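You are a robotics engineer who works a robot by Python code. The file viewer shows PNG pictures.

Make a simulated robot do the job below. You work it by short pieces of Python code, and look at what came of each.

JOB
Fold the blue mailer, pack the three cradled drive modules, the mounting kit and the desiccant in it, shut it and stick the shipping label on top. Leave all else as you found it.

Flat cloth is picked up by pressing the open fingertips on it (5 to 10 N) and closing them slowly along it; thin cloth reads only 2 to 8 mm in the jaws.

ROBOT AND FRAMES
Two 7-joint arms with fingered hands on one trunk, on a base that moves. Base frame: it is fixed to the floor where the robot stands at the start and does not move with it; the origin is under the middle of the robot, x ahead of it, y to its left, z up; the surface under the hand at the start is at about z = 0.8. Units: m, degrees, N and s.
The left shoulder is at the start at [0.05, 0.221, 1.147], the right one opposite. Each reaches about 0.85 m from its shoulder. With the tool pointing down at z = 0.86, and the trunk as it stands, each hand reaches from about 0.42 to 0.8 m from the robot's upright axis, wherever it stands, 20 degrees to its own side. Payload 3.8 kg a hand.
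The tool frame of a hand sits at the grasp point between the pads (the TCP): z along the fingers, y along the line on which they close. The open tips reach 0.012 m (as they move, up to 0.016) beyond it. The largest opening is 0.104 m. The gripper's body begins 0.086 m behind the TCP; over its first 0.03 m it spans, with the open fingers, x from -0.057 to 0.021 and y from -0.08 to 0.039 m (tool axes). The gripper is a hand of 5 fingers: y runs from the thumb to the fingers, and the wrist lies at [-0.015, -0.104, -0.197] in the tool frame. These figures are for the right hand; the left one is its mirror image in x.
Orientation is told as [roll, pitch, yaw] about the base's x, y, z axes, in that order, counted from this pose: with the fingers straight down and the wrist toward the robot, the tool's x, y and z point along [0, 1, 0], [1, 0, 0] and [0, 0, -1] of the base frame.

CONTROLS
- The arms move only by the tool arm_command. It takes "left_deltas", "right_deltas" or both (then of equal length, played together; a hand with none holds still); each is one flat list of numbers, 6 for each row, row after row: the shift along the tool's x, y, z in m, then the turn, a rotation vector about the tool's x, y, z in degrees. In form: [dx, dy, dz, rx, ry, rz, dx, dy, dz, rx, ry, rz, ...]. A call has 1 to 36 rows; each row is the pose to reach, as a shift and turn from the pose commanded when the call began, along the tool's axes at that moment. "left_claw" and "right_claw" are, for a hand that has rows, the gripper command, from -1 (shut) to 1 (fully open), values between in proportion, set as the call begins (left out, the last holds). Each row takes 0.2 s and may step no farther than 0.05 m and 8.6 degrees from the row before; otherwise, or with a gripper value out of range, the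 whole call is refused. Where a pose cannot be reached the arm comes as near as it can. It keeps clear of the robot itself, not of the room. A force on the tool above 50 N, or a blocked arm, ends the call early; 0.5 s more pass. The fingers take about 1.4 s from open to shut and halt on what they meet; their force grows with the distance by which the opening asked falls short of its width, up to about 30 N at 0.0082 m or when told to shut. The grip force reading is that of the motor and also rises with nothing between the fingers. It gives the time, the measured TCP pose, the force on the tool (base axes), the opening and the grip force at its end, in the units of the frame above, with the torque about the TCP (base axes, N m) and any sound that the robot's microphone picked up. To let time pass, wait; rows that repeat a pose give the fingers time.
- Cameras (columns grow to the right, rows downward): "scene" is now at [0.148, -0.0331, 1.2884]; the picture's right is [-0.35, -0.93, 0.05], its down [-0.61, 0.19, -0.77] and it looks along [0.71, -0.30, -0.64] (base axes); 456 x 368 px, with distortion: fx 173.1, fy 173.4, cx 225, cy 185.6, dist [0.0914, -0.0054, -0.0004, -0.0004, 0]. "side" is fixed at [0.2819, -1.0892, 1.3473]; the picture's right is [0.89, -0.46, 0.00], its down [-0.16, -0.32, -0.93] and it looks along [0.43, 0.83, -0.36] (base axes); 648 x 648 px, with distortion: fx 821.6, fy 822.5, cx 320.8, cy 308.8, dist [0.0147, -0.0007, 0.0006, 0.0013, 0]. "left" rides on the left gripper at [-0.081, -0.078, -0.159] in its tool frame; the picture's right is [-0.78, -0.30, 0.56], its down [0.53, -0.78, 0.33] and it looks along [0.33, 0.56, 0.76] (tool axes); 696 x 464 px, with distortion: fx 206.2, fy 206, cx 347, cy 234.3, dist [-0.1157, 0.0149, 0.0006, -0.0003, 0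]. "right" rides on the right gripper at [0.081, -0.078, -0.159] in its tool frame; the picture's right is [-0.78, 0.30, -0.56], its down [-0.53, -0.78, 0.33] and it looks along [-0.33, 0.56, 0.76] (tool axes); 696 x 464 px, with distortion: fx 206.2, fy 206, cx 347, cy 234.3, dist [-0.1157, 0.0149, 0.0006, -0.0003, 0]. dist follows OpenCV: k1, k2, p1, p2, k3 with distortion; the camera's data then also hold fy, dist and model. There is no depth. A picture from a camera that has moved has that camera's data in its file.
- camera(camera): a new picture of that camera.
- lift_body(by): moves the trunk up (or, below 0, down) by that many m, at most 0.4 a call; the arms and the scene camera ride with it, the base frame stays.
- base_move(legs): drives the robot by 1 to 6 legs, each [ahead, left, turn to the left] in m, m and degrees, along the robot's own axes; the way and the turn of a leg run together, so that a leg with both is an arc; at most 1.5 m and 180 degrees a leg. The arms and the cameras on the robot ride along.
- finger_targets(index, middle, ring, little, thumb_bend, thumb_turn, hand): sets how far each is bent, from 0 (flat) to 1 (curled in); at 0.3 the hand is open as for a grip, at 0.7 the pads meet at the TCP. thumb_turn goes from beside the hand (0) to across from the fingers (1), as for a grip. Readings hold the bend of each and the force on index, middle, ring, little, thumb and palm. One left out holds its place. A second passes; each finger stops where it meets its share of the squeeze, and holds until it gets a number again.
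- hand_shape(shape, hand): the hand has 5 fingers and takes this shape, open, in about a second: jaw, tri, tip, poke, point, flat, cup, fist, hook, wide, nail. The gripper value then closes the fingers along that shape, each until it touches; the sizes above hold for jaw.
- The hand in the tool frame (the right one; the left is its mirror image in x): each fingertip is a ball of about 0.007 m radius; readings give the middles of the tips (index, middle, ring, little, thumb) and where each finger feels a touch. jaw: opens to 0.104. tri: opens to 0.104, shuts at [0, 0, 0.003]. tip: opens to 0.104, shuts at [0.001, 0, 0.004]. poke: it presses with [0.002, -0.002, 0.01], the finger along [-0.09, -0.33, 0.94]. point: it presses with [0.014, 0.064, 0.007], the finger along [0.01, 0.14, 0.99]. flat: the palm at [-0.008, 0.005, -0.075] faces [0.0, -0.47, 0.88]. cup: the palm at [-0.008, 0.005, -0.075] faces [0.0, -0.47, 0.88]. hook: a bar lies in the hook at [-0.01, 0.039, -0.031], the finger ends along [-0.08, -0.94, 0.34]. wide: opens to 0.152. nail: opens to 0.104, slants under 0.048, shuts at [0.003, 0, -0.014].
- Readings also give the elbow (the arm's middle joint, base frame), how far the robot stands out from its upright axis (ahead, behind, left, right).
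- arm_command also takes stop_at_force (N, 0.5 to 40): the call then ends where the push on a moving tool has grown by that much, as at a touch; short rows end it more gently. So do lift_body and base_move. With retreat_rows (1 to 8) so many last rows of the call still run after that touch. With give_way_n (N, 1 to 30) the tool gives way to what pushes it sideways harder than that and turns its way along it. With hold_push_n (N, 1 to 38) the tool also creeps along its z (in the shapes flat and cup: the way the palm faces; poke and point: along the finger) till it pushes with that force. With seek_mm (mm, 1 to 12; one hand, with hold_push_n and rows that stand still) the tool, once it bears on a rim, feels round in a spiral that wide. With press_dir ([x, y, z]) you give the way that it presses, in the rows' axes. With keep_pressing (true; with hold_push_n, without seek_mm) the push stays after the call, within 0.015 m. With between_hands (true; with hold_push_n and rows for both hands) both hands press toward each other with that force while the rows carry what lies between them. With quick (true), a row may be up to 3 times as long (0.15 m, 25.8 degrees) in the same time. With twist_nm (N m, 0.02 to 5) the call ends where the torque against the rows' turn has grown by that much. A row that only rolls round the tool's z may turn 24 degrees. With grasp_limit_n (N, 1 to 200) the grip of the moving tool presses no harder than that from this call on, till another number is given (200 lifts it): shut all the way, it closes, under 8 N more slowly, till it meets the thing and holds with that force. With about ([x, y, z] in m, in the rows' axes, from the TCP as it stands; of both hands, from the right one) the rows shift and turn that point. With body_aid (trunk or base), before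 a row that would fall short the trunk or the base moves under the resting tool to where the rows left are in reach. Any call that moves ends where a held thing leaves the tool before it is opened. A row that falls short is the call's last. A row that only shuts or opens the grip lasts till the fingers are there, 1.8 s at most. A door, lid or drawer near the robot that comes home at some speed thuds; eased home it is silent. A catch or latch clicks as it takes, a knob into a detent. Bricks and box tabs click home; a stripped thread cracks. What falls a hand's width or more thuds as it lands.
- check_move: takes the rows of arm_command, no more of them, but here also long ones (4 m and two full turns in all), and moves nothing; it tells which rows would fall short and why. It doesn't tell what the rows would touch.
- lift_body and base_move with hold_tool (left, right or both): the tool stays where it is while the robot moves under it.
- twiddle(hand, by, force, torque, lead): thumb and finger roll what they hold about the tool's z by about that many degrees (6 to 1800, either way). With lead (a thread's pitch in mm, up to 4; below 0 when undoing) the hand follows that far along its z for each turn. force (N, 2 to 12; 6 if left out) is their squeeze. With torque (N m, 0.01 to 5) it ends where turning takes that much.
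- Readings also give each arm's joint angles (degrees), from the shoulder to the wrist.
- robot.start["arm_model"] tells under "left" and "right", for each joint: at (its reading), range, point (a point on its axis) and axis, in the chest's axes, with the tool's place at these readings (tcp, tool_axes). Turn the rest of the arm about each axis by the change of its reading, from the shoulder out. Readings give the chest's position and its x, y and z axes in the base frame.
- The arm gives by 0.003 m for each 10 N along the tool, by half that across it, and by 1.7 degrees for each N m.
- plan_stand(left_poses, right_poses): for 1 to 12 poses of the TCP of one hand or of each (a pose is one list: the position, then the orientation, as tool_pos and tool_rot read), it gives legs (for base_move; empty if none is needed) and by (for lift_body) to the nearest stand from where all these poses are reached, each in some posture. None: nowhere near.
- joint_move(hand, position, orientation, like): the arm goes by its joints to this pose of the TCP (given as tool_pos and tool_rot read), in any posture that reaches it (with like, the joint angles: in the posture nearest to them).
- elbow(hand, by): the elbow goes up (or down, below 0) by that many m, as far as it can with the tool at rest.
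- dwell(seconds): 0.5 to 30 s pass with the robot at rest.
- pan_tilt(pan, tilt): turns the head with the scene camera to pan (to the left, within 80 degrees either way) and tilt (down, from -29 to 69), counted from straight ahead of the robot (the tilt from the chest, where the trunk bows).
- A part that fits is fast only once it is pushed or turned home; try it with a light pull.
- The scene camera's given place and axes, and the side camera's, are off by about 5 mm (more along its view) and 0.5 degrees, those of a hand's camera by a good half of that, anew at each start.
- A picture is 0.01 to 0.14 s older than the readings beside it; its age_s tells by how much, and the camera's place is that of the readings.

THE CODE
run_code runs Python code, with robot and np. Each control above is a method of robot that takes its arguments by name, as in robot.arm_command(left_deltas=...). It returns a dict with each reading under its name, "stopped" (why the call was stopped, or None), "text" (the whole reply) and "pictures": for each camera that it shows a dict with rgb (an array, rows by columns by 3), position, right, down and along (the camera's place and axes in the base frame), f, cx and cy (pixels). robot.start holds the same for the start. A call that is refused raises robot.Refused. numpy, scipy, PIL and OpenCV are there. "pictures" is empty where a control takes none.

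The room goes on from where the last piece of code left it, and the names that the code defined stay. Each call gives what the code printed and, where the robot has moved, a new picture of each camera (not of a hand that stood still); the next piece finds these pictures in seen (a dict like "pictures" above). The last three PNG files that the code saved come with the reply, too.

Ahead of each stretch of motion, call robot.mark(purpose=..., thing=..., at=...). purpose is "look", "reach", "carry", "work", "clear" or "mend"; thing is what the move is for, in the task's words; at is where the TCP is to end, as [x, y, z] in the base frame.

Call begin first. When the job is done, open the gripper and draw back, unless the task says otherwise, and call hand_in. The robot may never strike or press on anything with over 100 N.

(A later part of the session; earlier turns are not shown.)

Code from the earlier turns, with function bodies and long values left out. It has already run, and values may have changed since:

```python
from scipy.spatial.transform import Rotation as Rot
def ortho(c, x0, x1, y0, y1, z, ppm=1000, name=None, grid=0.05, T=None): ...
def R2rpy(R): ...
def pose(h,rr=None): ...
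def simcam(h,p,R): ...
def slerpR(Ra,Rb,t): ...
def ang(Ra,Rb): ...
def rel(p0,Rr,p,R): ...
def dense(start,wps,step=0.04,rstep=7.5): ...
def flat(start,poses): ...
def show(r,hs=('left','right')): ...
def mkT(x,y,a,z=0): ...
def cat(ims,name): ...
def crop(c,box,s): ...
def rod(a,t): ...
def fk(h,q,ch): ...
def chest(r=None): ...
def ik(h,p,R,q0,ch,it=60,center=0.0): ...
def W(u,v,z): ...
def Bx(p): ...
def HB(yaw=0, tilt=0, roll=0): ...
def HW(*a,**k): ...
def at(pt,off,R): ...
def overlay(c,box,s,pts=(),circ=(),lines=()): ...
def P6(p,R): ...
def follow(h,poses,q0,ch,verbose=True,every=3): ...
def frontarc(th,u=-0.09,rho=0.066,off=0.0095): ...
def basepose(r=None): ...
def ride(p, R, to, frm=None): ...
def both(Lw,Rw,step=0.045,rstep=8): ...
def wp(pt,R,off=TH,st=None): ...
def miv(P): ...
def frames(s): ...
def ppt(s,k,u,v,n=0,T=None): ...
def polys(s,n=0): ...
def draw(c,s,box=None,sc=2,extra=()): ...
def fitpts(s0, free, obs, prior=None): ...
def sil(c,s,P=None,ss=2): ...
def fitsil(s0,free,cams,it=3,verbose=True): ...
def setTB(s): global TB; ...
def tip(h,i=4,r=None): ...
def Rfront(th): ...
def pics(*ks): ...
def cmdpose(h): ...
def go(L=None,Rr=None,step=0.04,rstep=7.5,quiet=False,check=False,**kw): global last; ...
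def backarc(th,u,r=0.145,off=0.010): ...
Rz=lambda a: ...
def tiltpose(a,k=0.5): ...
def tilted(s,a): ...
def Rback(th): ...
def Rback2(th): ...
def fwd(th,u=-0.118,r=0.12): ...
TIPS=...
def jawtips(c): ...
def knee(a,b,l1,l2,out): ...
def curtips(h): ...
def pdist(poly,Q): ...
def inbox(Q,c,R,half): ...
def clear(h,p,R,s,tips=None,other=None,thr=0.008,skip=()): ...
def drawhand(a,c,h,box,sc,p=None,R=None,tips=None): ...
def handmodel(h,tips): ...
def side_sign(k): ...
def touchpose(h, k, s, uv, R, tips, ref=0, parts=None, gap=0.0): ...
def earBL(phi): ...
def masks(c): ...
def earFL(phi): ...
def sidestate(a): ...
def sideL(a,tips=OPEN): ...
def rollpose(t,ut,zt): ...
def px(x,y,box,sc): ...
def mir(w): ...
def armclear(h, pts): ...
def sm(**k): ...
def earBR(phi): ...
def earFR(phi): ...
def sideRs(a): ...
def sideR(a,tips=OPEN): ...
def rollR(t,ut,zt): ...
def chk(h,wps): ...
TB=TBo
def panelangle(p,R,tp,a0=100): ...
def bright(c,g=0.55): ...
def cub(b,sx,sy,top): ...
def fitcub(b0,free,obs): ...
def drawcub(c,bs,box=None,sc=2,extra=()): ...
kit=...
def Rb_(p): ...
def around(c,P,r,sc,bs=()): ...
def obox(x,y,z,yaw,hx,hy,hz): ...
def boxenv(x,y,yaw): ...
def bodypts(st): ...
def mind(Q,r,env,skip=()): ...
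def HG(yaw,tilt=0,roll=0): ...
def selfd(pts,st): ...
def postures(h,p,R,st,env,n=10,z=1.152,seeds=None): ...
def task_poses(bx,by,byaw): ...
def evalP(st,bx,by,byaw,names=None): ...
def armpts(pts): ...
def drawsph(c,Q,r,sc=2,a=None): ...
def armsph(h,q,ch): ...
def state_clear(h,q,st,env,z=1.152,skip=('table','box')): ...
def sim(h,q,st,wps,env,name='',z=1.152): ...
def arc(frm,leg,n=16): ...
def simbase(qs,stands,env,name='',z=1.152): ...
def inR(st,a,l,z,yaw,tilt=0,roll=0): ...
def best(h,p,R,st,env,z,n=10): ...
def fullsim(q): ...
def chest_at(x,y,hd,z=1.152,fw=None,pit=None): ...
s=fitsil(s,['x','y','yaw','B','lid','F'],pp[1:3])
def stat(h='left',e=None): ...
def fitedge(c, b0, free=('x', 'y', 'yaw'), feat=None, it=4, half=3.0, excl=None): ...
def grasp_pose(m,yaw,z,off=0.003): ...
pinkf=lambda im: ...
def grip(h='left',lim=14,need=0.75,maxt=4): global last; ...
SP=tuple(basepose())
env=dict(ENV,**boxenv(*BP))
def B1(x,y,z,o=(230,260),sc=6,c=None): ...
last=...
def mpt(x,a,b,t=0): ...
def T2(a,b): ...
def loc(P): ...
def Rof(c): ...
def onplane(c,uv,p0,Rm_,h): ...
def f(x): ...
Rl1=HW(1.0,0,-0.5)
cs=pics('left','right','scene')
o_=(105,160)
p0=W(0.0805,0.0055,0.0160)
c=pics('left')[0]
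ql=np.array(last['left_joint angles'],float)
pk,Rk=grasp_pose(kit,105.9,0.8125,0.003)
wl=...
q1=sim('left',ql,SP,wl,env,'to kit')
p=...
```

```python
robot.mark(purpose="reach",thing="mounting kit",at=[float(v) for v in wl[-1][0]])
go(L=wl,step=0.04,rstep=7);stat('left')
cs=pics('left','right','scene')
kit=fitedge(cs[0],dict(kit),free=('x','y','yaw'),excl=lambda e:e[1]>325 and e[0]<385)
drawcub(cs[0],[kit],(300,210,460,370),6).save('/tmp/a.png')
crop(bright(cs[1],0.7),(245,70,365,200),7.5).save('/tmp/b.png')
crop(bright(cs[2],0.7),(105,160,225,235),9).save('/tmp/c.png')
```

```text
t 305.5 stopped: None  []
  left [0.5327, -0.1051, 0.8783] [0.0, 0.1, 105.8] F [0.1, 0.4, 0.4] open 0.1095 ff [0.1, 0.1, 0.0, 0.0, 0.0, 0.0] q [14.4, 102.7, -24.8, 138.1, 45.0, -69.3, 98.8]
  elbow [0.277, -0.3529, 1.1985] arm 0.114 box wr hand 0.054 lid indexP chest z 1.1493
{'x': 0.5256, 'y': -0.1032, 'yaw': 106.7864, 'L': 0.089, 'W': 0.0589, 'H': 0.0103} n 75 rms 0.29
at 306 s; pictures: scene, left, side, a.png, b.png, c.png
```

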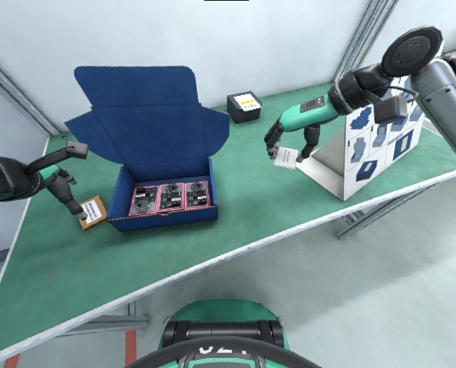

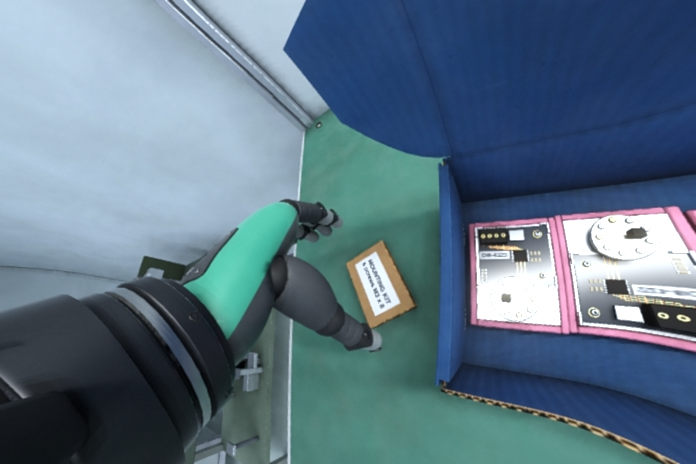

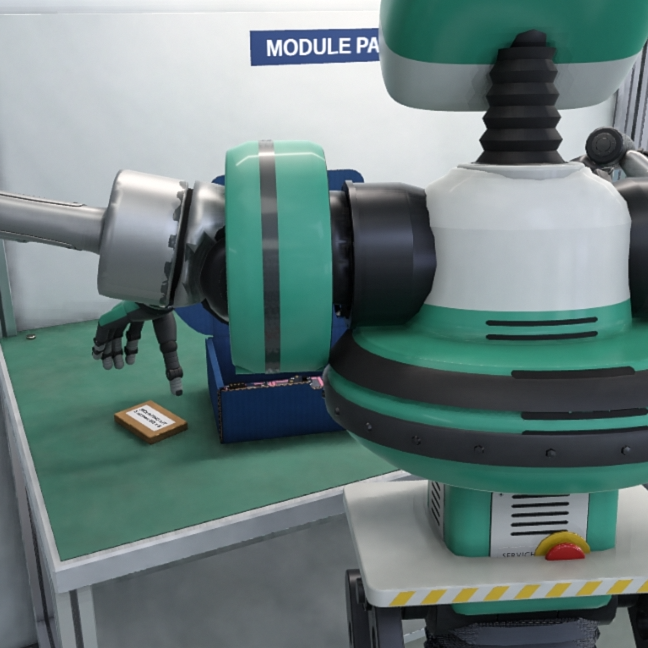

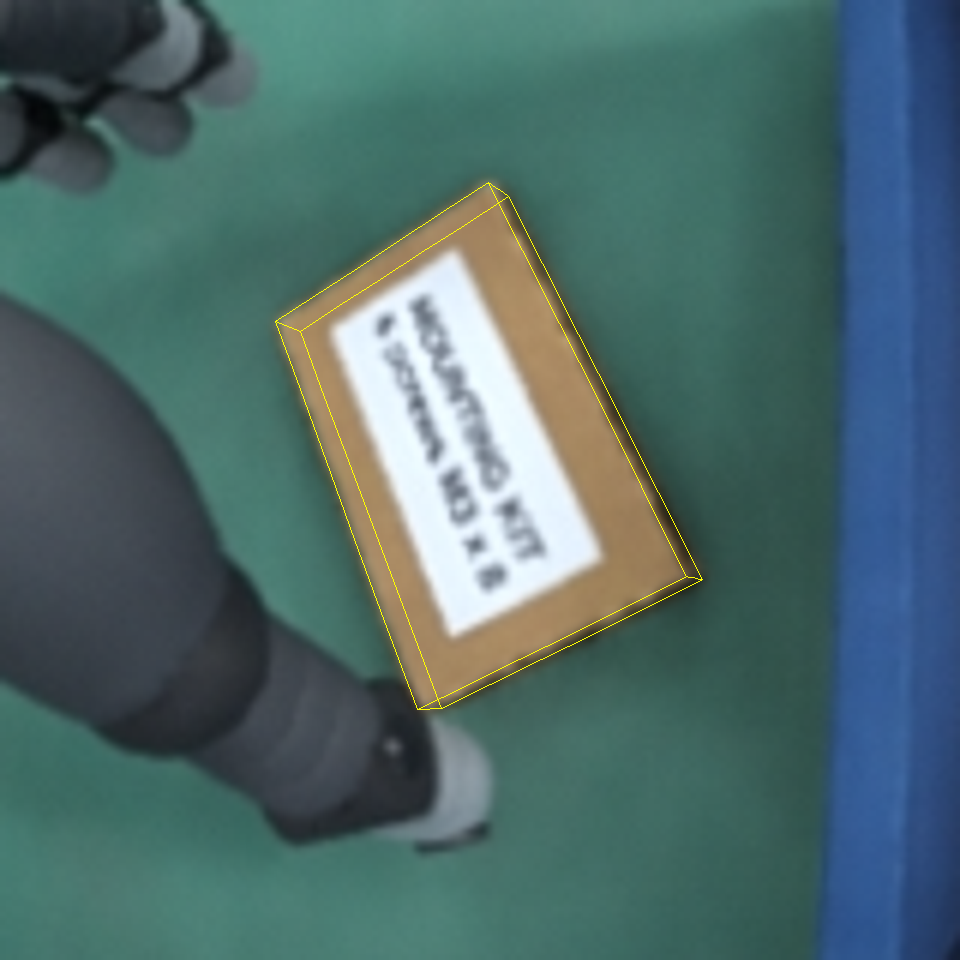

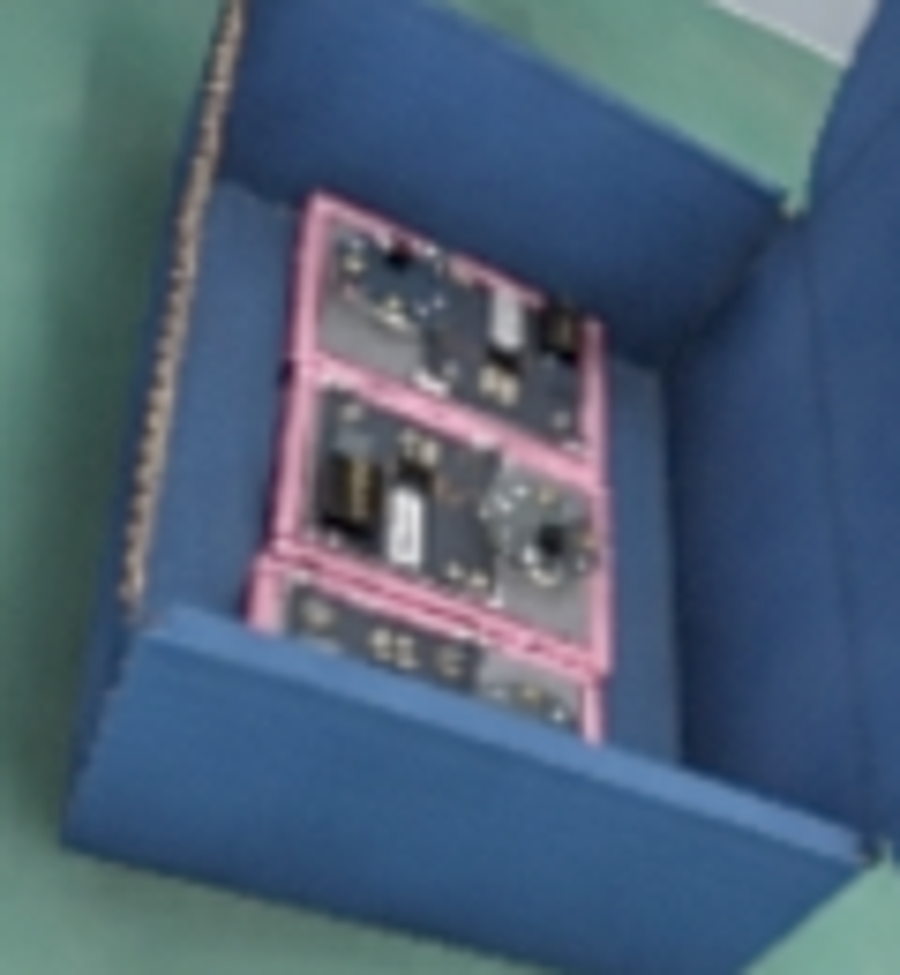

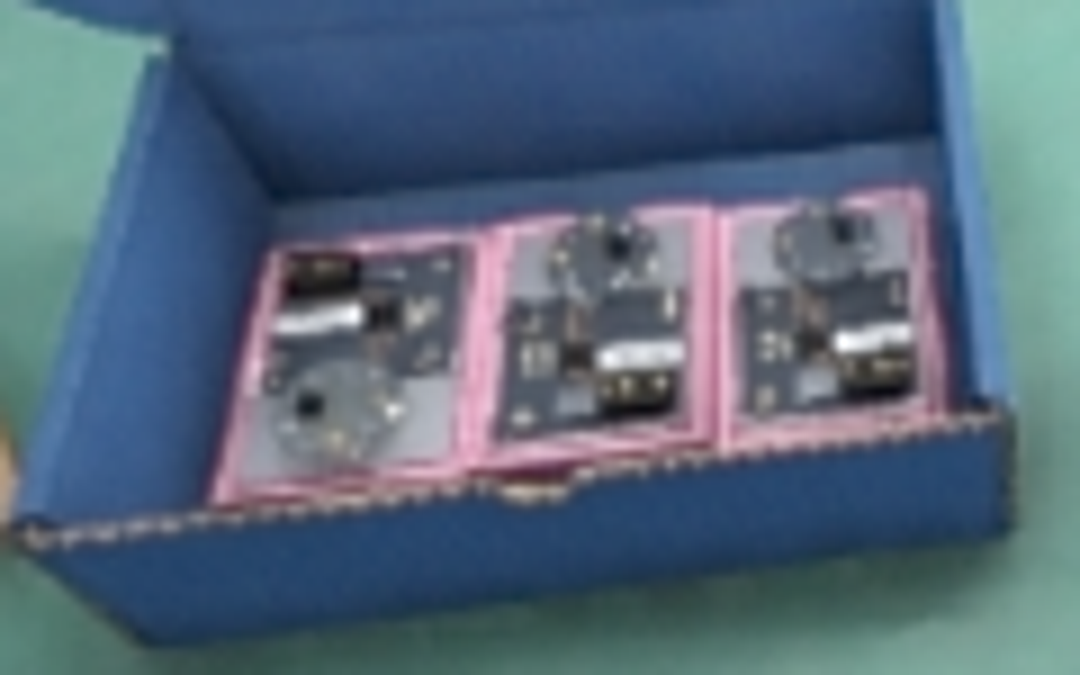

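```python
cbox=cs[0]
pk,Rk=grasp_pose(kit,106.5,0.8115,0.003);pk=pk-Rk[:,1]*0.001;Rk=HG(106.5,0.8)
robot.mark(purpose="reach",thing="mounting kit",at=[float(v) for v in pk])
go(L=[(pk+[0,0,0.025],Rk,0.022),(pk+[0,0,0.006],Rk,0.01)],left_claw=0.36,quiet=True)
go(L=[(pk+[0,0,-0.004],Rk)],step=0.002,stop_at_force=2,grasp_limit_n=9)
print(last['left_fingertips'],last['left_touch'])
c=pics('left')[0];drawcub(c,[kit],(280,190,440,370),5.5).save('/tmp/a.png')
```

```text
t 308.4 stopped: stopped in row 5 (left hand): the force on the tool changed by as much as was asked; the commanded pose now lies on the row's line, as far along as the tool got  []
  left [0.5295, -0.1029, 0.8115] [-0.1, -1.0, 106.6] F [0.7, -0.8, 2.2] open 0.1049 ff [0.0, 1.3, 0.1, 0.0, 0.3, 0.0] q [7.7, 91.4, -28.5, 133.2, 29.4, -70.3, 100.8]
[[-0.0064, 0.0576, 0.0029], [0.0109, 0.0583, 0.0032], [0.0271, 0.0587, -0.0001], [0.0432, 0.0565, -0.0188], [0.0003, -0.0596, 0.0026]] [None, [0.0099, 0.0614, 0.0111], None, None, [0.0005, -0.0593, 0.0095]]
at 308 s; pictures: scene, left, side, a.png
```

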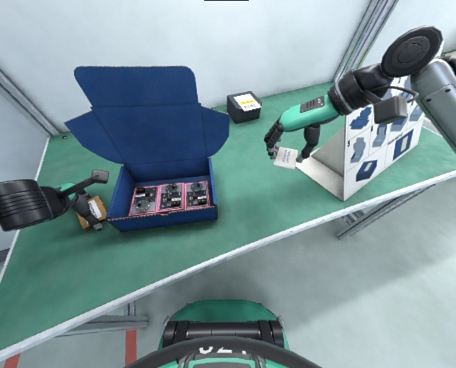

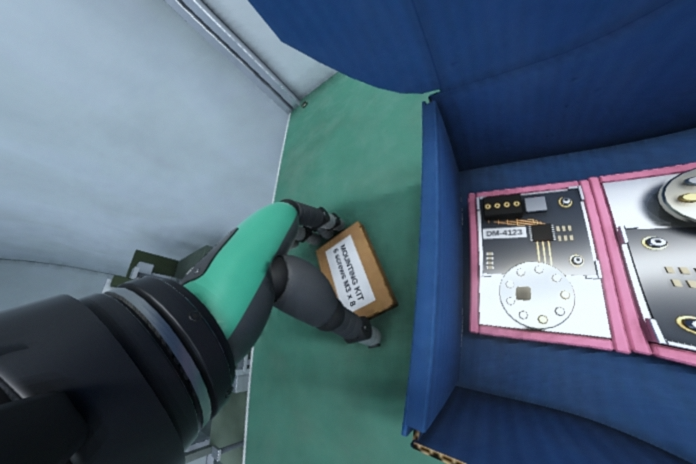

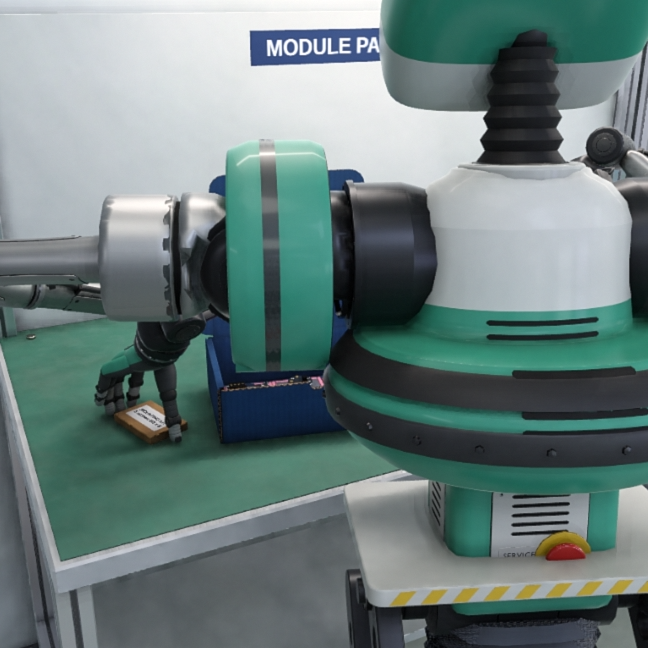

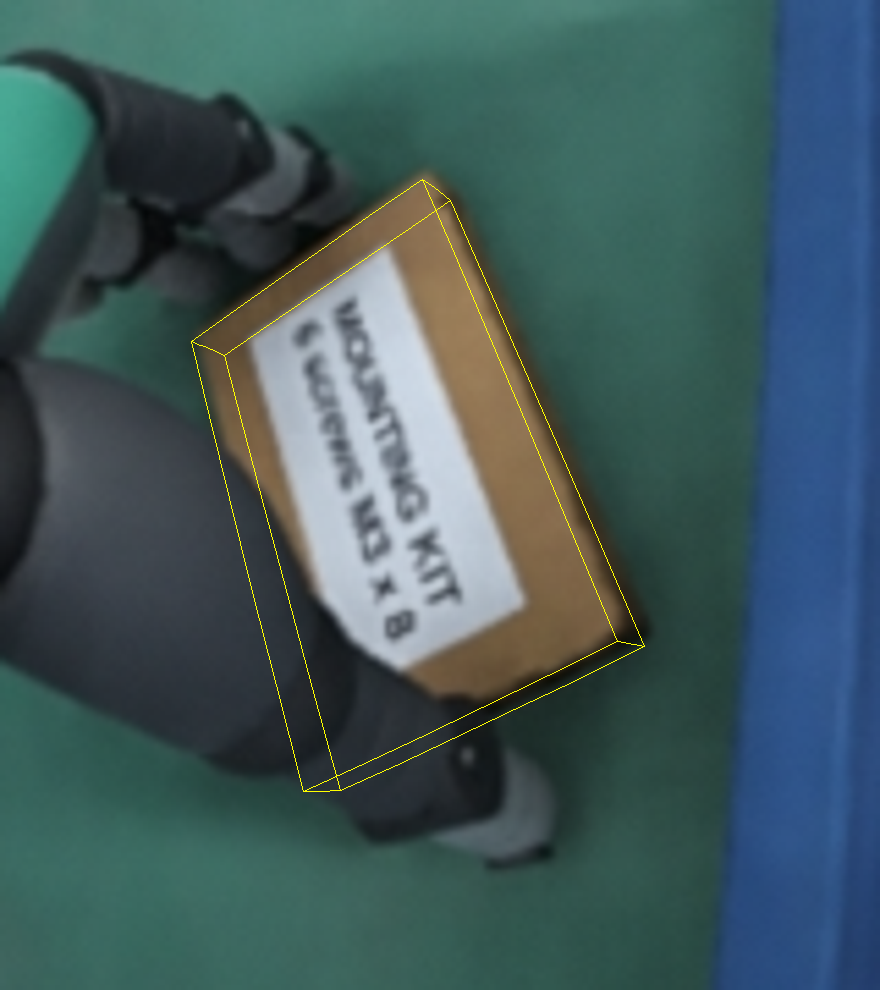

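```python
robot.mark(purpose="reach",thing="mounting kit",at=[float(v) for v in pk])
grip('left',9)
c=pics('left')[0]
kit2=fitedge(c,dict(kit),free=('x','y','yaw'),excl=lambda e:(e[0]<372 and e[1]>262) or e[0]<345)
p,R=pose('left');holdk=(R.T@(np.array([kit2['x'],kit2['y'],0.8])-p),kit2['yaw']-R2rpy(R)[2]);print(holdk)
drawcub(c,[kit2],(280,190,440,370),5.5).save('/tmp/a.png')
ortho(bright(cbox,0.8),-0.14,0.09,-0.095,0.095,0.022,ppm=4500,grid=0.02,T=TB).save('/tmp/b.png')
ortho(bright(c,0.8),-0.14,0.03,-0.095,0.095,0.017,ppm=4500,grid=0.02,T=TB).save('/tmp/c.png')
```

```text
t 309.8 stopped: None  []
  left [0.5287, -0.1052, 0.8102] [-0.2, -0.8, 106.6] F [-0.1, -0.3, 3.8] open 0.0829 ff [5.3, 3.0, 1.1, 0.0, 11.3, 0.1] q [7.8, 91.7, -28.5, 133.3, 29.9, -70.2, 100.9]
8.7 [[-0.0054, 0.0449, 0.0017], [0.0099, 0.0484, 0.0066], [0.0272, 0.045, 0.0003], None, [-0.0012, -0.0467, 0.0034]]
{'x': 0.5276, 'y': -0.1027, 'yaw': 106.819, 'L': 0.089, 'W': 0.0589, 'H': 0.0103} n 33 rms 0.2
(array([0.0003, 0.0026, 0.0102]), np.float64(0.21899371236024479))
at 310 s; pictures: scene, left, side, a.png, b.png, c.png
```

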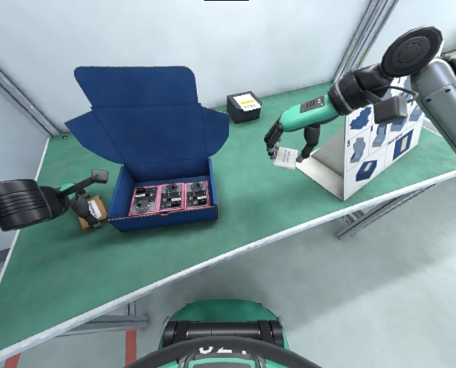

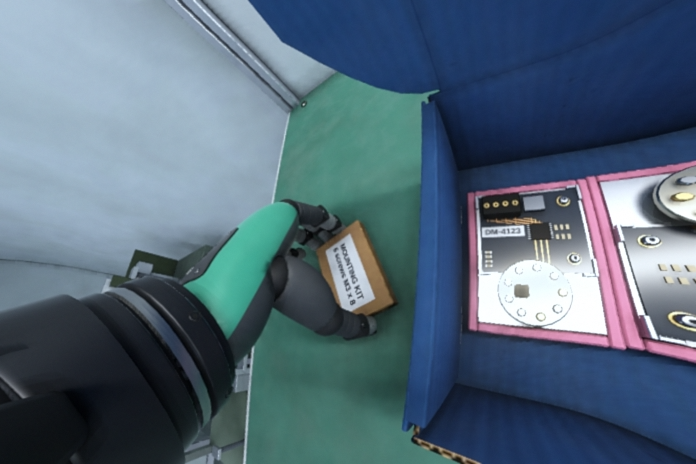

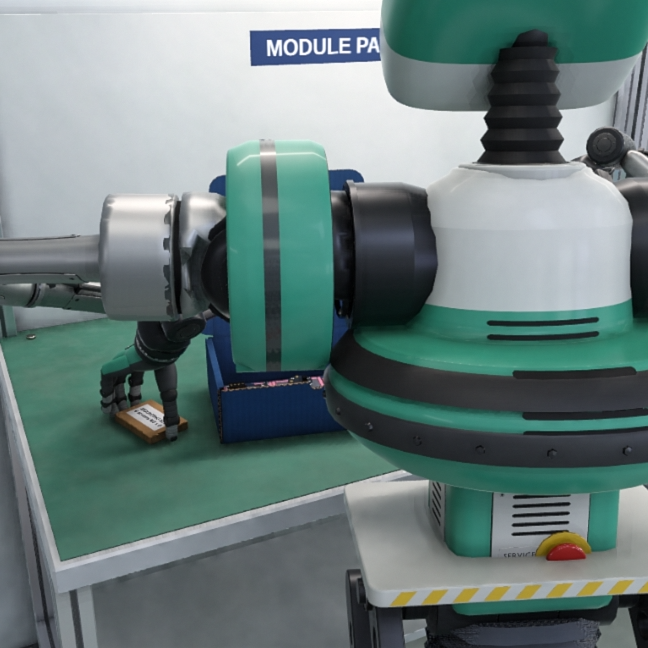

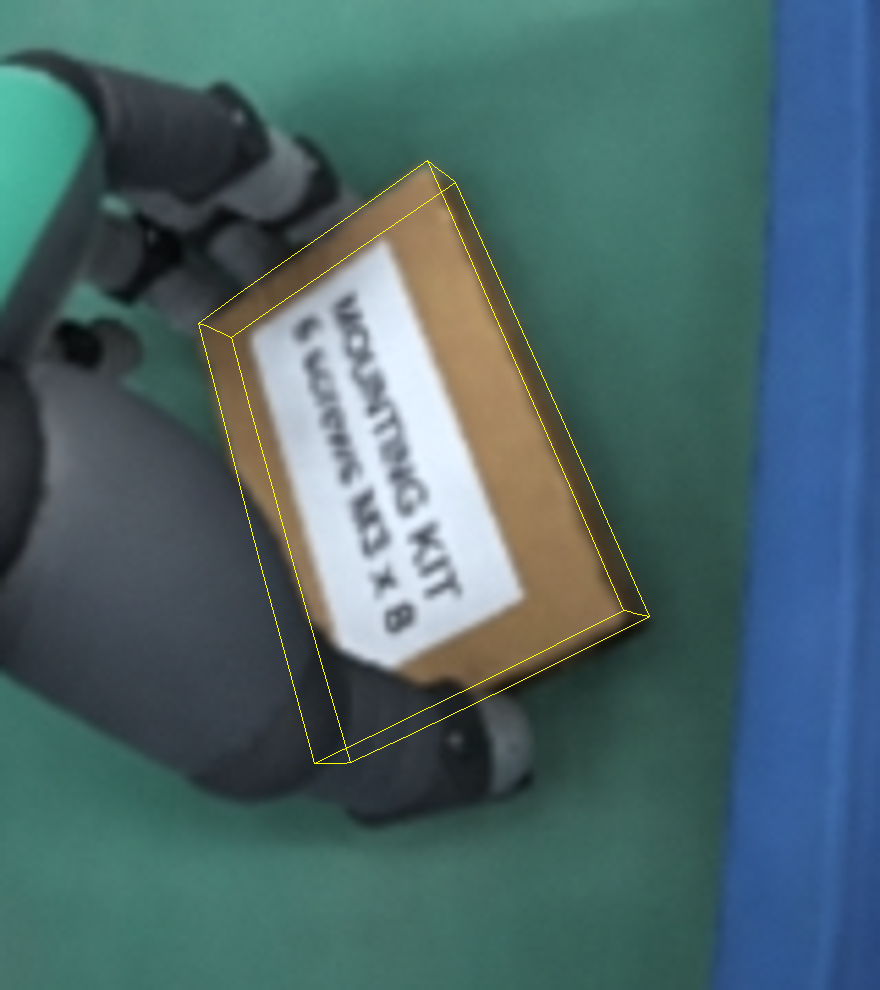

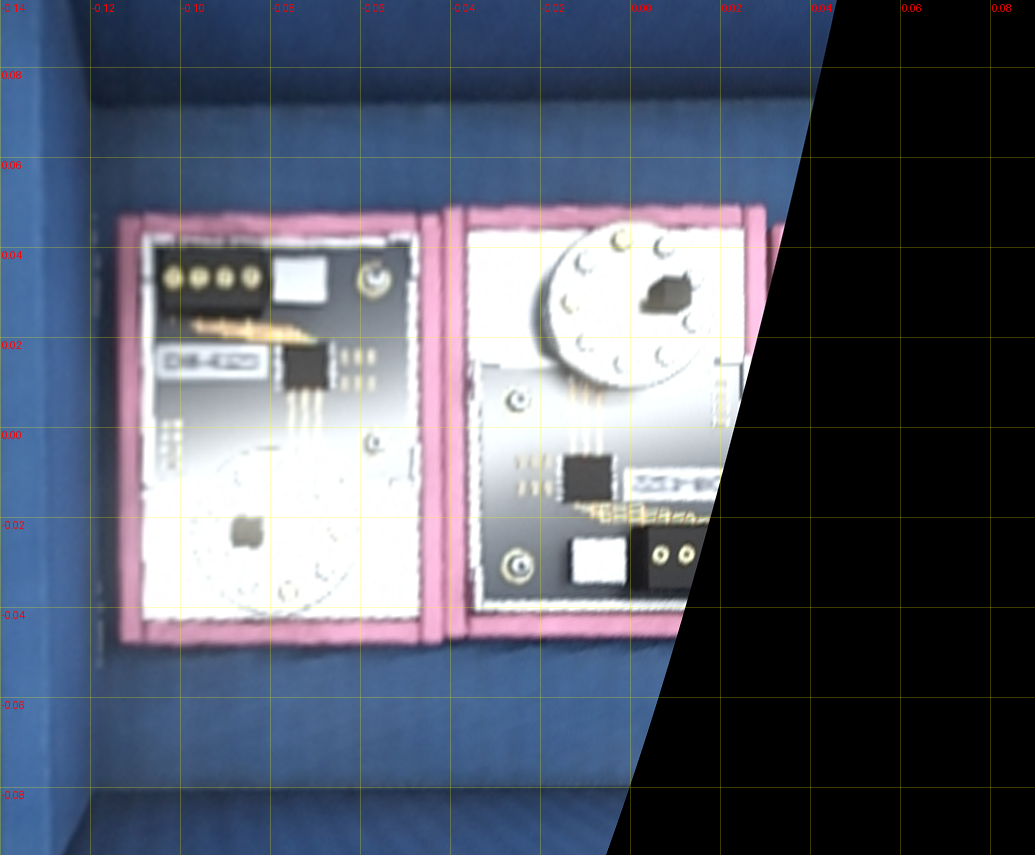

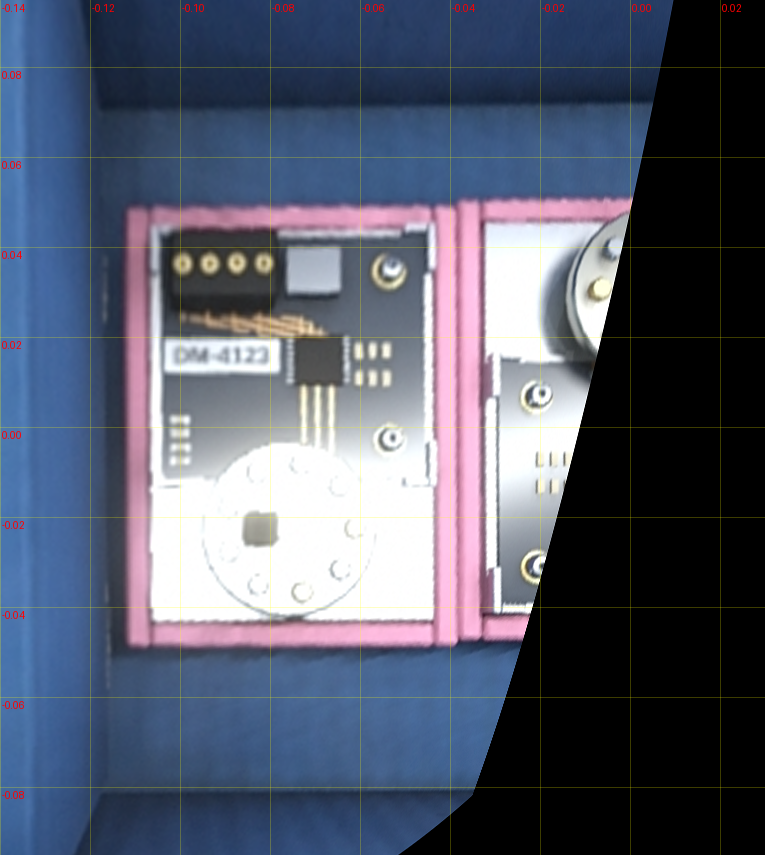

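```python
p,R=cmdpose('left');ql=np.array(last['left_joint angles'],float)
Rk2=HW(0,0.8)
wl=[(p+[0,0,0.016],R,0.008),(W(-0.208,-0.008,0.075),HG(100,-5),0.022),(W(-0.18,-0.006,0.116),HG(92,-9),0.025),(W(-0.08,-0.004,0.116),HW(5,-9),0.028),(W(-0.040,-0.002,0.09),HW(0,-3),0.025),(W(-0.038,0.0,0.046),Rk2,0.016)]
q1=sim('left',ql,SP,wl,env,'kit')
for p_,R_ in dense(cmdpose('left'),wl,0.03,5): 
    o=clear('left',p_,R_,s,thr=0.012)
    if o: print(np.round(Bx(p_),3),o)
robot.mark(purpose="carry",thing="mounting kit",at=[float(v) for v in W(-0.038,0,0.035)])
go(L=wl,rstep=5)
if last['stopped'] is None: go(L=[(W(-0.038,0.0,0.029),Rk2)],step=0.003,stop_at_force=2)
p,R=pose('left');print(np.round(Bx(p),4),last['left_touch']);stat('left')
cs=pics('left','right')
crop(bright(cs[0],0.7),(250,180,470,400),4.5).save('/tmp/a.png')
crop(bright(cs[1],0.7),(245,70,365,200),7.5).save('/tmp/b.png')
```

```text
kit [28, 57, -38, 134, 24, -84, 62] elb [ 0.35 -0.32  0.99] err 0.0 dq 17 jm 9 (0.063, 'box', 'wr') (0.012, 'lid', 'middleP')
[-0.214 -0.016  0.017] [('table', 'thumb', 5)]
t 314.2 stopped: None  []
  left [0.7007, -0.134, 0.8448] [-0.1, -0.9, 75.0] F [-0.4, 0.4, -0.4] open 0.0818 ff [5.8, 2.1, 1.3, 0.1, 9.3, 0.0] q [28.0, 58.0, -37.3, 135.0, 24.8, -84.3, 63.0]
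t 316.0 stopped: stopped in row 6 (left hand): the force on the tool changed by as much as was asked; the commanded pose now lies on the row's line, as far along as the tool got  []
  left [0.7046, -0.1366, 0.8338] [0.5, -1.0, 74.8] F [0.7, 0.1, 0.8] open 0.0817 ff [6.0, 2.2, 1.4, 0.0, 9.4, 0.1] q [27.5, 56.9, -38.7, 134.1, 22.6, -84.1, 63.1]
[-0.0358 -0.0003  0.0338] [[-0.0055, 0.0446, 0.0017], [0.0099, 0.0447, 0.0038], [0.0277, 0.0453, 0.0001], None, [0.0006, -0.0445, 0.0008]]
  elbow [0.348, -0.3187, 0.9844] arm 0.062 box wr hand 0.017 lid middleP chest z 1.1485
at 316 s; pictures: scene, left, side, a.png, b.png
```

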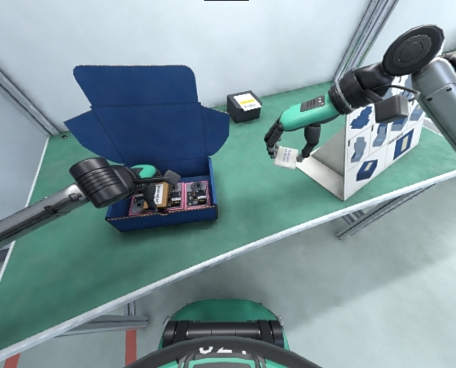

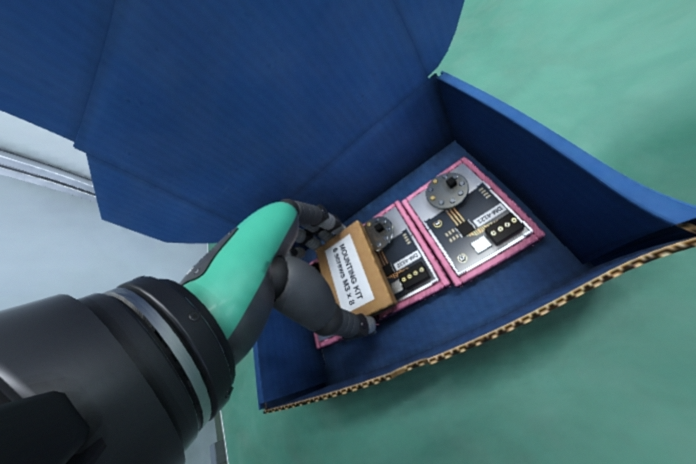

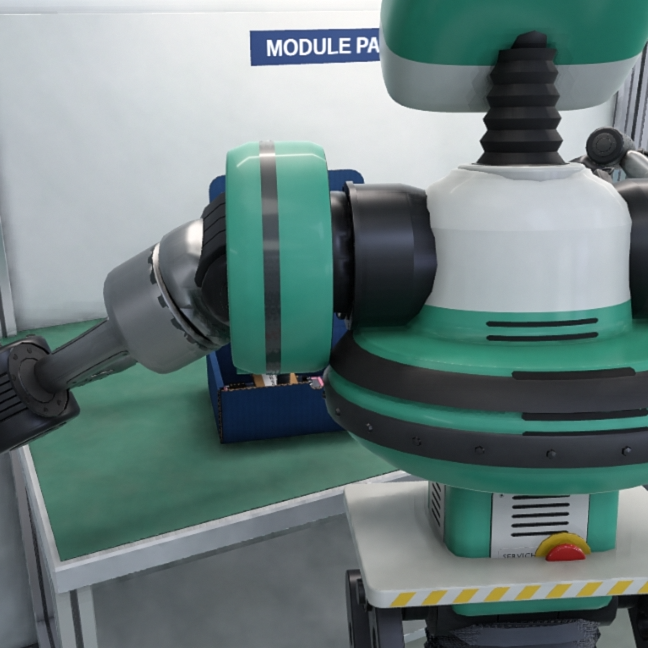

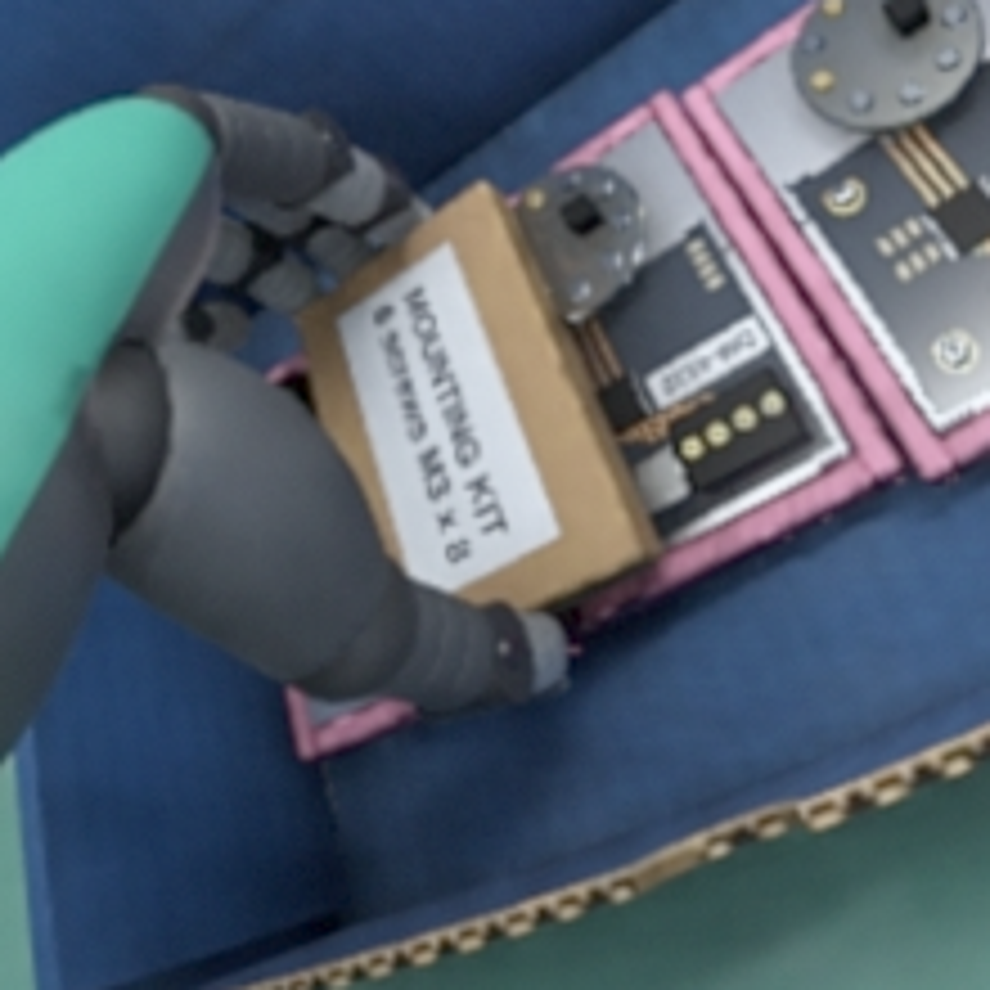

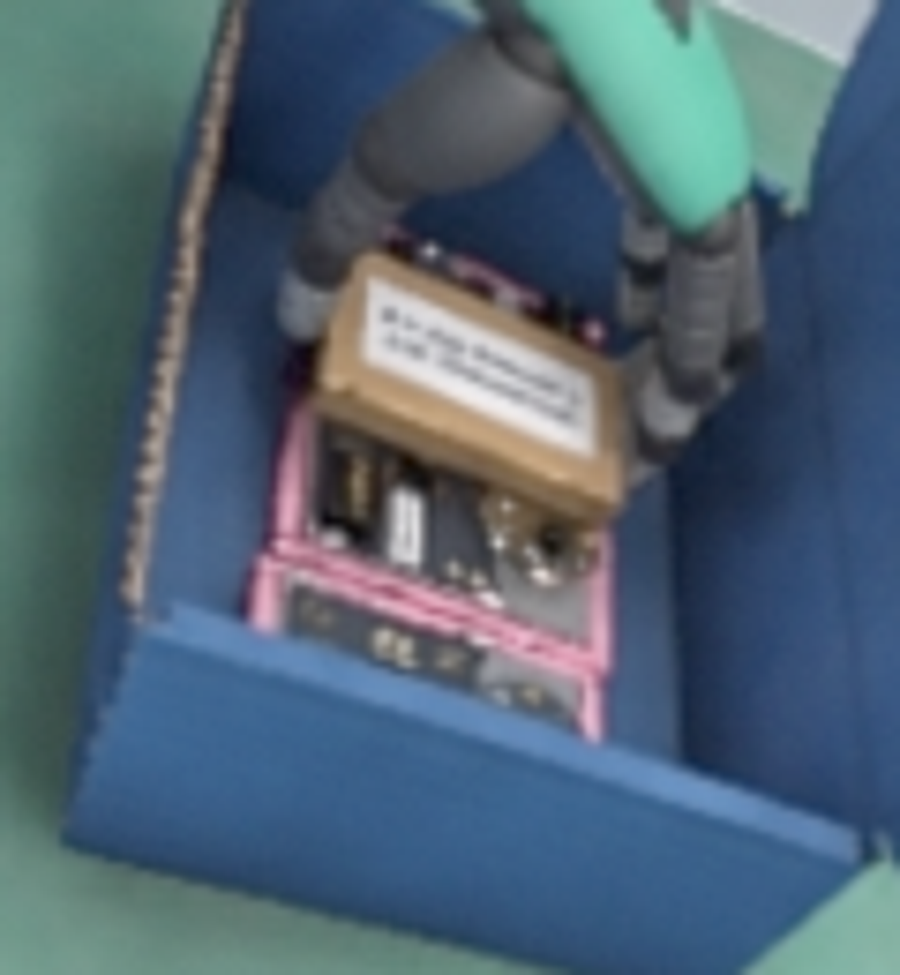

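```python
def Rax(a,deg): return Rot.from_rotvec(np.array(a,float)/np.linalg.norm(a)*np.radians(deg)).as_matrix()
def flap_pose(s0,al,th,rel,u=0.0,d=0.057):
    # pinch on the tuck flap; rel>0: the hand leads the flap
    s_=dict(s0,lid=al,tuck=th);Rp,tp=frames(s_)['tuck']
    pt=Rp@np.array([u,0.326+d,0])+tp
    z=-Rp[:,1];y=-Rp[:,2];R=np.stack([np.cross(y,z),y,z],1)
    R=Rax(Rp[:,0],rel)@R
    return pt-R[:,2]*0.003,R,s_
def wing_pose(h,s0,al,be,gam,relx,relz=0,d=0.053,hh=0.120):
    sg=-1 if h=='left' else 1;k='wL' if h=='left' else 'wR'
    s_=dict(s0,lid=al,wL=be,wR=be);Rp,tp=frames(s_)[k]
    pt=Rp@np.array([sg*(0.118+d),0.161+hh,0])+tp
    g=np.radians(gam);z=-sg*Rp[:,0]*np.cos(g)-Rp[:,1]*np.sin(g);y=-Rp[:,2];x=np.cross(y,z);R=np.stack([x,y,z],1)
    R=R@Rot.from_euler('x',-relx,degrees=True).as_matrix()      # relx>0: tool z swings toward the fingers' side (the hand leads)
    R=R@Rot.from_euler('z',sg*-relz,degrees=True).as_matrix()
    return pt-R[:,2]*0.003,R,s_
p,R,_=flap_pose(s,0,0,15);print(np.round(Bx(p),3),np.round(TB[:3,:3].T@R,2))
p,R,_=wing_pose('left',s,0,0,40,20);print(np.round(Bx(p),3),np.round(TB[:3,:3].T@R,2))
p,R,_=wing_pose('left',s,5,96,40,-22,-8);print(np.round(Bx(p),3),np.round(TB[:3,:3].T@R,2))
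p,R,_=wing_pose('right',s,5,96,40,-22,-8);print(np.round(Bx(p),3),np.round(TB[:3,:3].T@R,2))
print(np.round(Bx(ppt(s,'lid',0,0.161)),4),np.round(Bx(ppt(s,'lid',0,0.326)),4))
```

```text
[-0.     0.104  0.303] [[-1.    0.    0.  ]
 [ 0.    0.98  0.19]
 [-0.    0.19 -0.98]]
[-0.173  0.097  0.2  ] [[-0.64 -0.26  0.72]
 [-0.05  0.95  0.3 ]
 [-0.76  0.15 -0.63]]
[-0.113  0.032  0.199] [[ 0.2  -0.93  0.3 ]
 [-0.65  0.1   0.76]
 [-0.74 -0.34 -0.58]]
[0.113 0.032 0.199] [[ 0.2   0.93 -0.3 ]
 [ 0.65  0.1   0.76]
 [ 0.74 -0.34 -0.58]]
[-0.      0.0894  0.0783] [-0.      0.1038  0.2427]
at 316 s; pictures: none, as the robot has not moved
```

```python
def standB(u,v,dh=0): p=W(u,v,0);return (float(p[0]),float(p[1]),s['yaw']+90+dh)
def flap_path(s0,u=0.0):
    a0=s0['lid']
    return [flap_pose(s0,a0+da,th,rel,u) for da,th,rel in [(0,0,15),(4,5,20),(7,15,15),(8,30,5),(8,50,-5),(8,70,-14),(8,90,-20),(8,112,-23)]]
def wing_path(h,s0,gam=40,aend=42):
    a0=s0['lid'];sq=[(a0,0,18,0),(a0+5,5,22,3),(a0+8,15,16,3),(a0+10,30,6,0),(a0+11,50,-5,-3),(a0+12,70,-14,-6),(a0+13,85,-19,-8),(a0+14,96,-22,-8),(26,96,-22,-8),(36,96,-22,-8),(aend+4,96,-22,-8)]
    return [wing_pose(h,dict(s0,tuck=70),al,be,gam,rx,rz) for al,be,rx,rz in sq]
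env0={k:v for k,v in env.items() if k not in('lid','tuck')}
ql=np.array(last['left_joint angles'],float);qr=np.array(last['right_joint angles'],float)
sh=np.array(TIPS['shut'])+[[0,0.001,0]]*4+[[0,0,0]] if False else np.array(TIPS['shut'])
for vv in (-0.56,-0.60):
    st=standB(0,vv);print('stand',np.round(st,3))
    q=sim('right',qr,st,[(W(0.06,-0.005,0.13),HW(0)),(W(0.048,0,0.035),HW(0))],env,'des')
    fp=flap_path(s);q=sim('right',q,st,[(W(0.04,-0.01,0.2),HW(0)),(W(0.01,0.0,0.34),HW(0,10)),(fp[0][0]-fp[0][1][:,2]*0.03,fp[0][1]),fp[0][:2]],env,'to flap')
    q=sim('right',q,st,[w[:2] for w in fp],env0,'flap')
    wpR=wing_path('right',s);wpL=wing_path('left',s)
    q=sim('right',q,st,[(W(0.05,-0.05,0.27),HW(0,70)),(W(0.23,0.02,0.25),wpR[0][1]),wpR[0][:2]],env0,'to wing')
    q=sim('right',q,st,[w[:2] for w in wpR[:8]],env0,'fold');q=sim('right',q,st,[w[:2] for w in wpR[8:]],env0,'swing')
    q=sim('left',ql,st,[(W(-0.23,0.02,0.25),wpL[0][1]),wpL[0][:2]],env0,'L to wing')
    q=sim('left',q,st,[w[:2] for w in wpL[:8]],env0,'L fold');q=sim('left',q,st,[w[:2] for w in wpL[8:]],env0,'L swing')
for w,w2 in zip(wpL,wpR):
    print(round(w[2]['lid']),w[2]['wL'],np.round(Bx(w[0]),3),'wrist',np.round(Bx(w[0]+w[1]@[0.015,-0.104,-0.197]),3),clear('left',w[0],w[1],w[2],tips=sh,other=(w2[0],w2[1],sh),thr=0.02,skip=('wL','eFL','eBL','iL')))
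for w in fp: print(w[2]['tuck'],np.round(Bx(w[0]),3),clear('right',w[0],w[1],w[2],tips=sh,other=(W(-0.4,0,0.3),HW(0),sh),thr=0.02,skip=('tuck',)))
```

```text
stand [ 0.592 -0.686 74.8  ]
des [52, 23, -53, 99, 19, -84, 52] elb [ 0.96 -0.52  0.96] err 0.0 dq 4 jm 19 (0.062, 'box', 'wr') (0.013, 'lid', 'middleP')
to flap [86, 4, -46, 71, 24, -91, 41] elb [ 0.89 -0.41  1.11] err 0.0 dq 5 jm 6 (0.081, 'box', 'wr') (0.013, 'lid', 'middleP')
flap [56, 24, -82, 94, -81, -79, 108] elb [ 0.96 -0.52  0.96] err 0.0 dq 6 jm 24 (0.025, 'box', 'wr') (0.225, 'legL', 'cam')
to wing [65, 55, -53, 94, 69, -35, 62] elb [ 1.08 -0.6   1.06] err 0.0 dq 10 jm 6 (0.048, 'box', 'wr') (0.125, 'card', 'palm')
fold [47, 24, -45, 118, -6, -106, 150] elb [ 0.96 -0.54  0.95] err 0.0 dq 11 jm 9 (0.126, 'card', 'wr') (0.146, 'card', 'wrist')
swing [6, 16, -37, 118, -65, -64, 170] elb [ 0.88 -0.7   0.86] err 0.0 dq 10 jm 2 (0.069, 'table', 'wr') (0.276, 'card', 'indexP')
L to wing [47, 41, -25, 94, 59, -50, 51] elb [ 0.26 -0.37  0.99] err 0.0 dq 5 jm 10 (0.131, 'table', 'elb') (0.109, 'legL', 'thumb')
L fold [33, 5, -30, 118, -26, -100, 129] elb [ 0.42 -0.44  0.89] err 0.0 dq 7 jm 15 (0.064, 'table', 'elb') (0.248, 'wall', 'middleP')
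L swing [3, 12, -34, 118, -67, -59, 168] elb [ 0.35 -0.57  0.86] err 0.0 dq 8 jm 4 (0.063, 'table', 'wr') (0.188, 'legL', 'palm')
stand [ 0.582 -0.725 74.8  ]
des [55, 19, -52, 88, 20, -80, 49] elb [ 0.94 -0.54  0.97] err 0.0 dq 4 jm 24 (0.062, 'box', 'wr') (0.013, 'lid', 'middleP')
to flap [91, 0, -46, 56, 25, -83, 37] elb [ 0.86 -0.45  1.13] err 0.0 dq 7 jm 11 (0.081, 'box', 'wr') (0.013, 'lid', 'middleP')
flap [57, 20, -78, 86, -82, -74, 112] elb [ 0.94 -0.54  0.96] err 0.0 dq 7 jm 23 (0.026, 'box', 'wr') (0.225, 'legL', 'cam')
to wing [68, 48, -53, 83, 73, -36, 53] elb [ 1.05 -0.6   1.06] err 0.0 dq 9 jm 14 (0.049, 'box', 'wr') (0.125, 'card', 'palm')
fold [50, 21, -43, 109, -6, -101, 147] elb [ 0.94 -0.56  0.95] err 0.0 dq 11 jm 14 (0.125, 'card', 'wr') (0.146, 'card', 'wrist')
swing [12, 13, -36, 112, -62, -61, 170] elb [ 0.87 -0.71  0.86] err 0.0 dq 10 jm 2 (0.069, 'table', 'wr') (0.276, 'card', 'indexP')
L to wing [53, 34, -26, 83, 60, -50, 44] elb [ 0.28 -0.39  0.99] err 0.0 dq 4 jm 11 (0.132, 'table', 'elb') (0.096, 'legL', 'thumb')
L fold [37, 2, -27, 109, -26, -95, 128] elb [ 0.43 -0.46  0.9 ] err 0.0 dq 6 jm 20 (0.087, 'table', 'elb') (0.248, 'wall', 'middleP')
L swing [8, 8, -31, 112, -65, -56, 166] elb [ 0.36 -0.59  0.86] err 0.0 dq 7 jm 6 (0.063, 'table', 'wr') (0.188, 'legL', 'palm')
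-1 0 [-0.173  0.099  0.2  ] wrist [-0.302 -0.052  0.302] []
4 5 [-0.173  0.083  0.2  ] wrist [-0.281 -0.096  0.277] []
7 15 [-0.171  0.068  0.199] wrist [-0.263 -0.12   0.277] []
9 30 [-0.166  0.051  0.197] wrist [-0.235 -0.141  0.288] []
10 50 [-0.154  0.035  0.195] wrist [-0.192 -0.159  0.3  ] []
11 70 [-0.138  0.023  0.193] wrist [-0.144 -0.169  0.307] []
12 85 [-0.124  0.018  0.191] wrist [-0.103 -0.172  0.307] []
13 96 [-0.113  0.016  0.19 ] wrist [-0.072 -0.171  0.305] []
26 96 [-0.113 -0.007  0.171] wrist [-0.072 -0.215  0.24 ] []
36 96 [-0.113 -0.022  0.152] wrist [-0.072 -0.239  0.185] []
46 96 [-0.113 -0.033  0.132] wrist [-0.072 -0.252  0.126] [('F', 'littleP', 11), ('sL', 'little', -3), ('pL', 'little', -3)]
0 [-0.     0.108  0.302] []
5 [-0.     0.087  0.303] []
15 [0.    0.065 0.3  ] []
30 [-0.     0.048  0.293] []
50 [-0.     0.033  0.279] []
70 [-0.     0.024  0.261] []
90 [-0.     0.021  0.241] []
112 [-0.     0.026  0.219] []
at 316 s; pictures: none, as the robot has not moved
```

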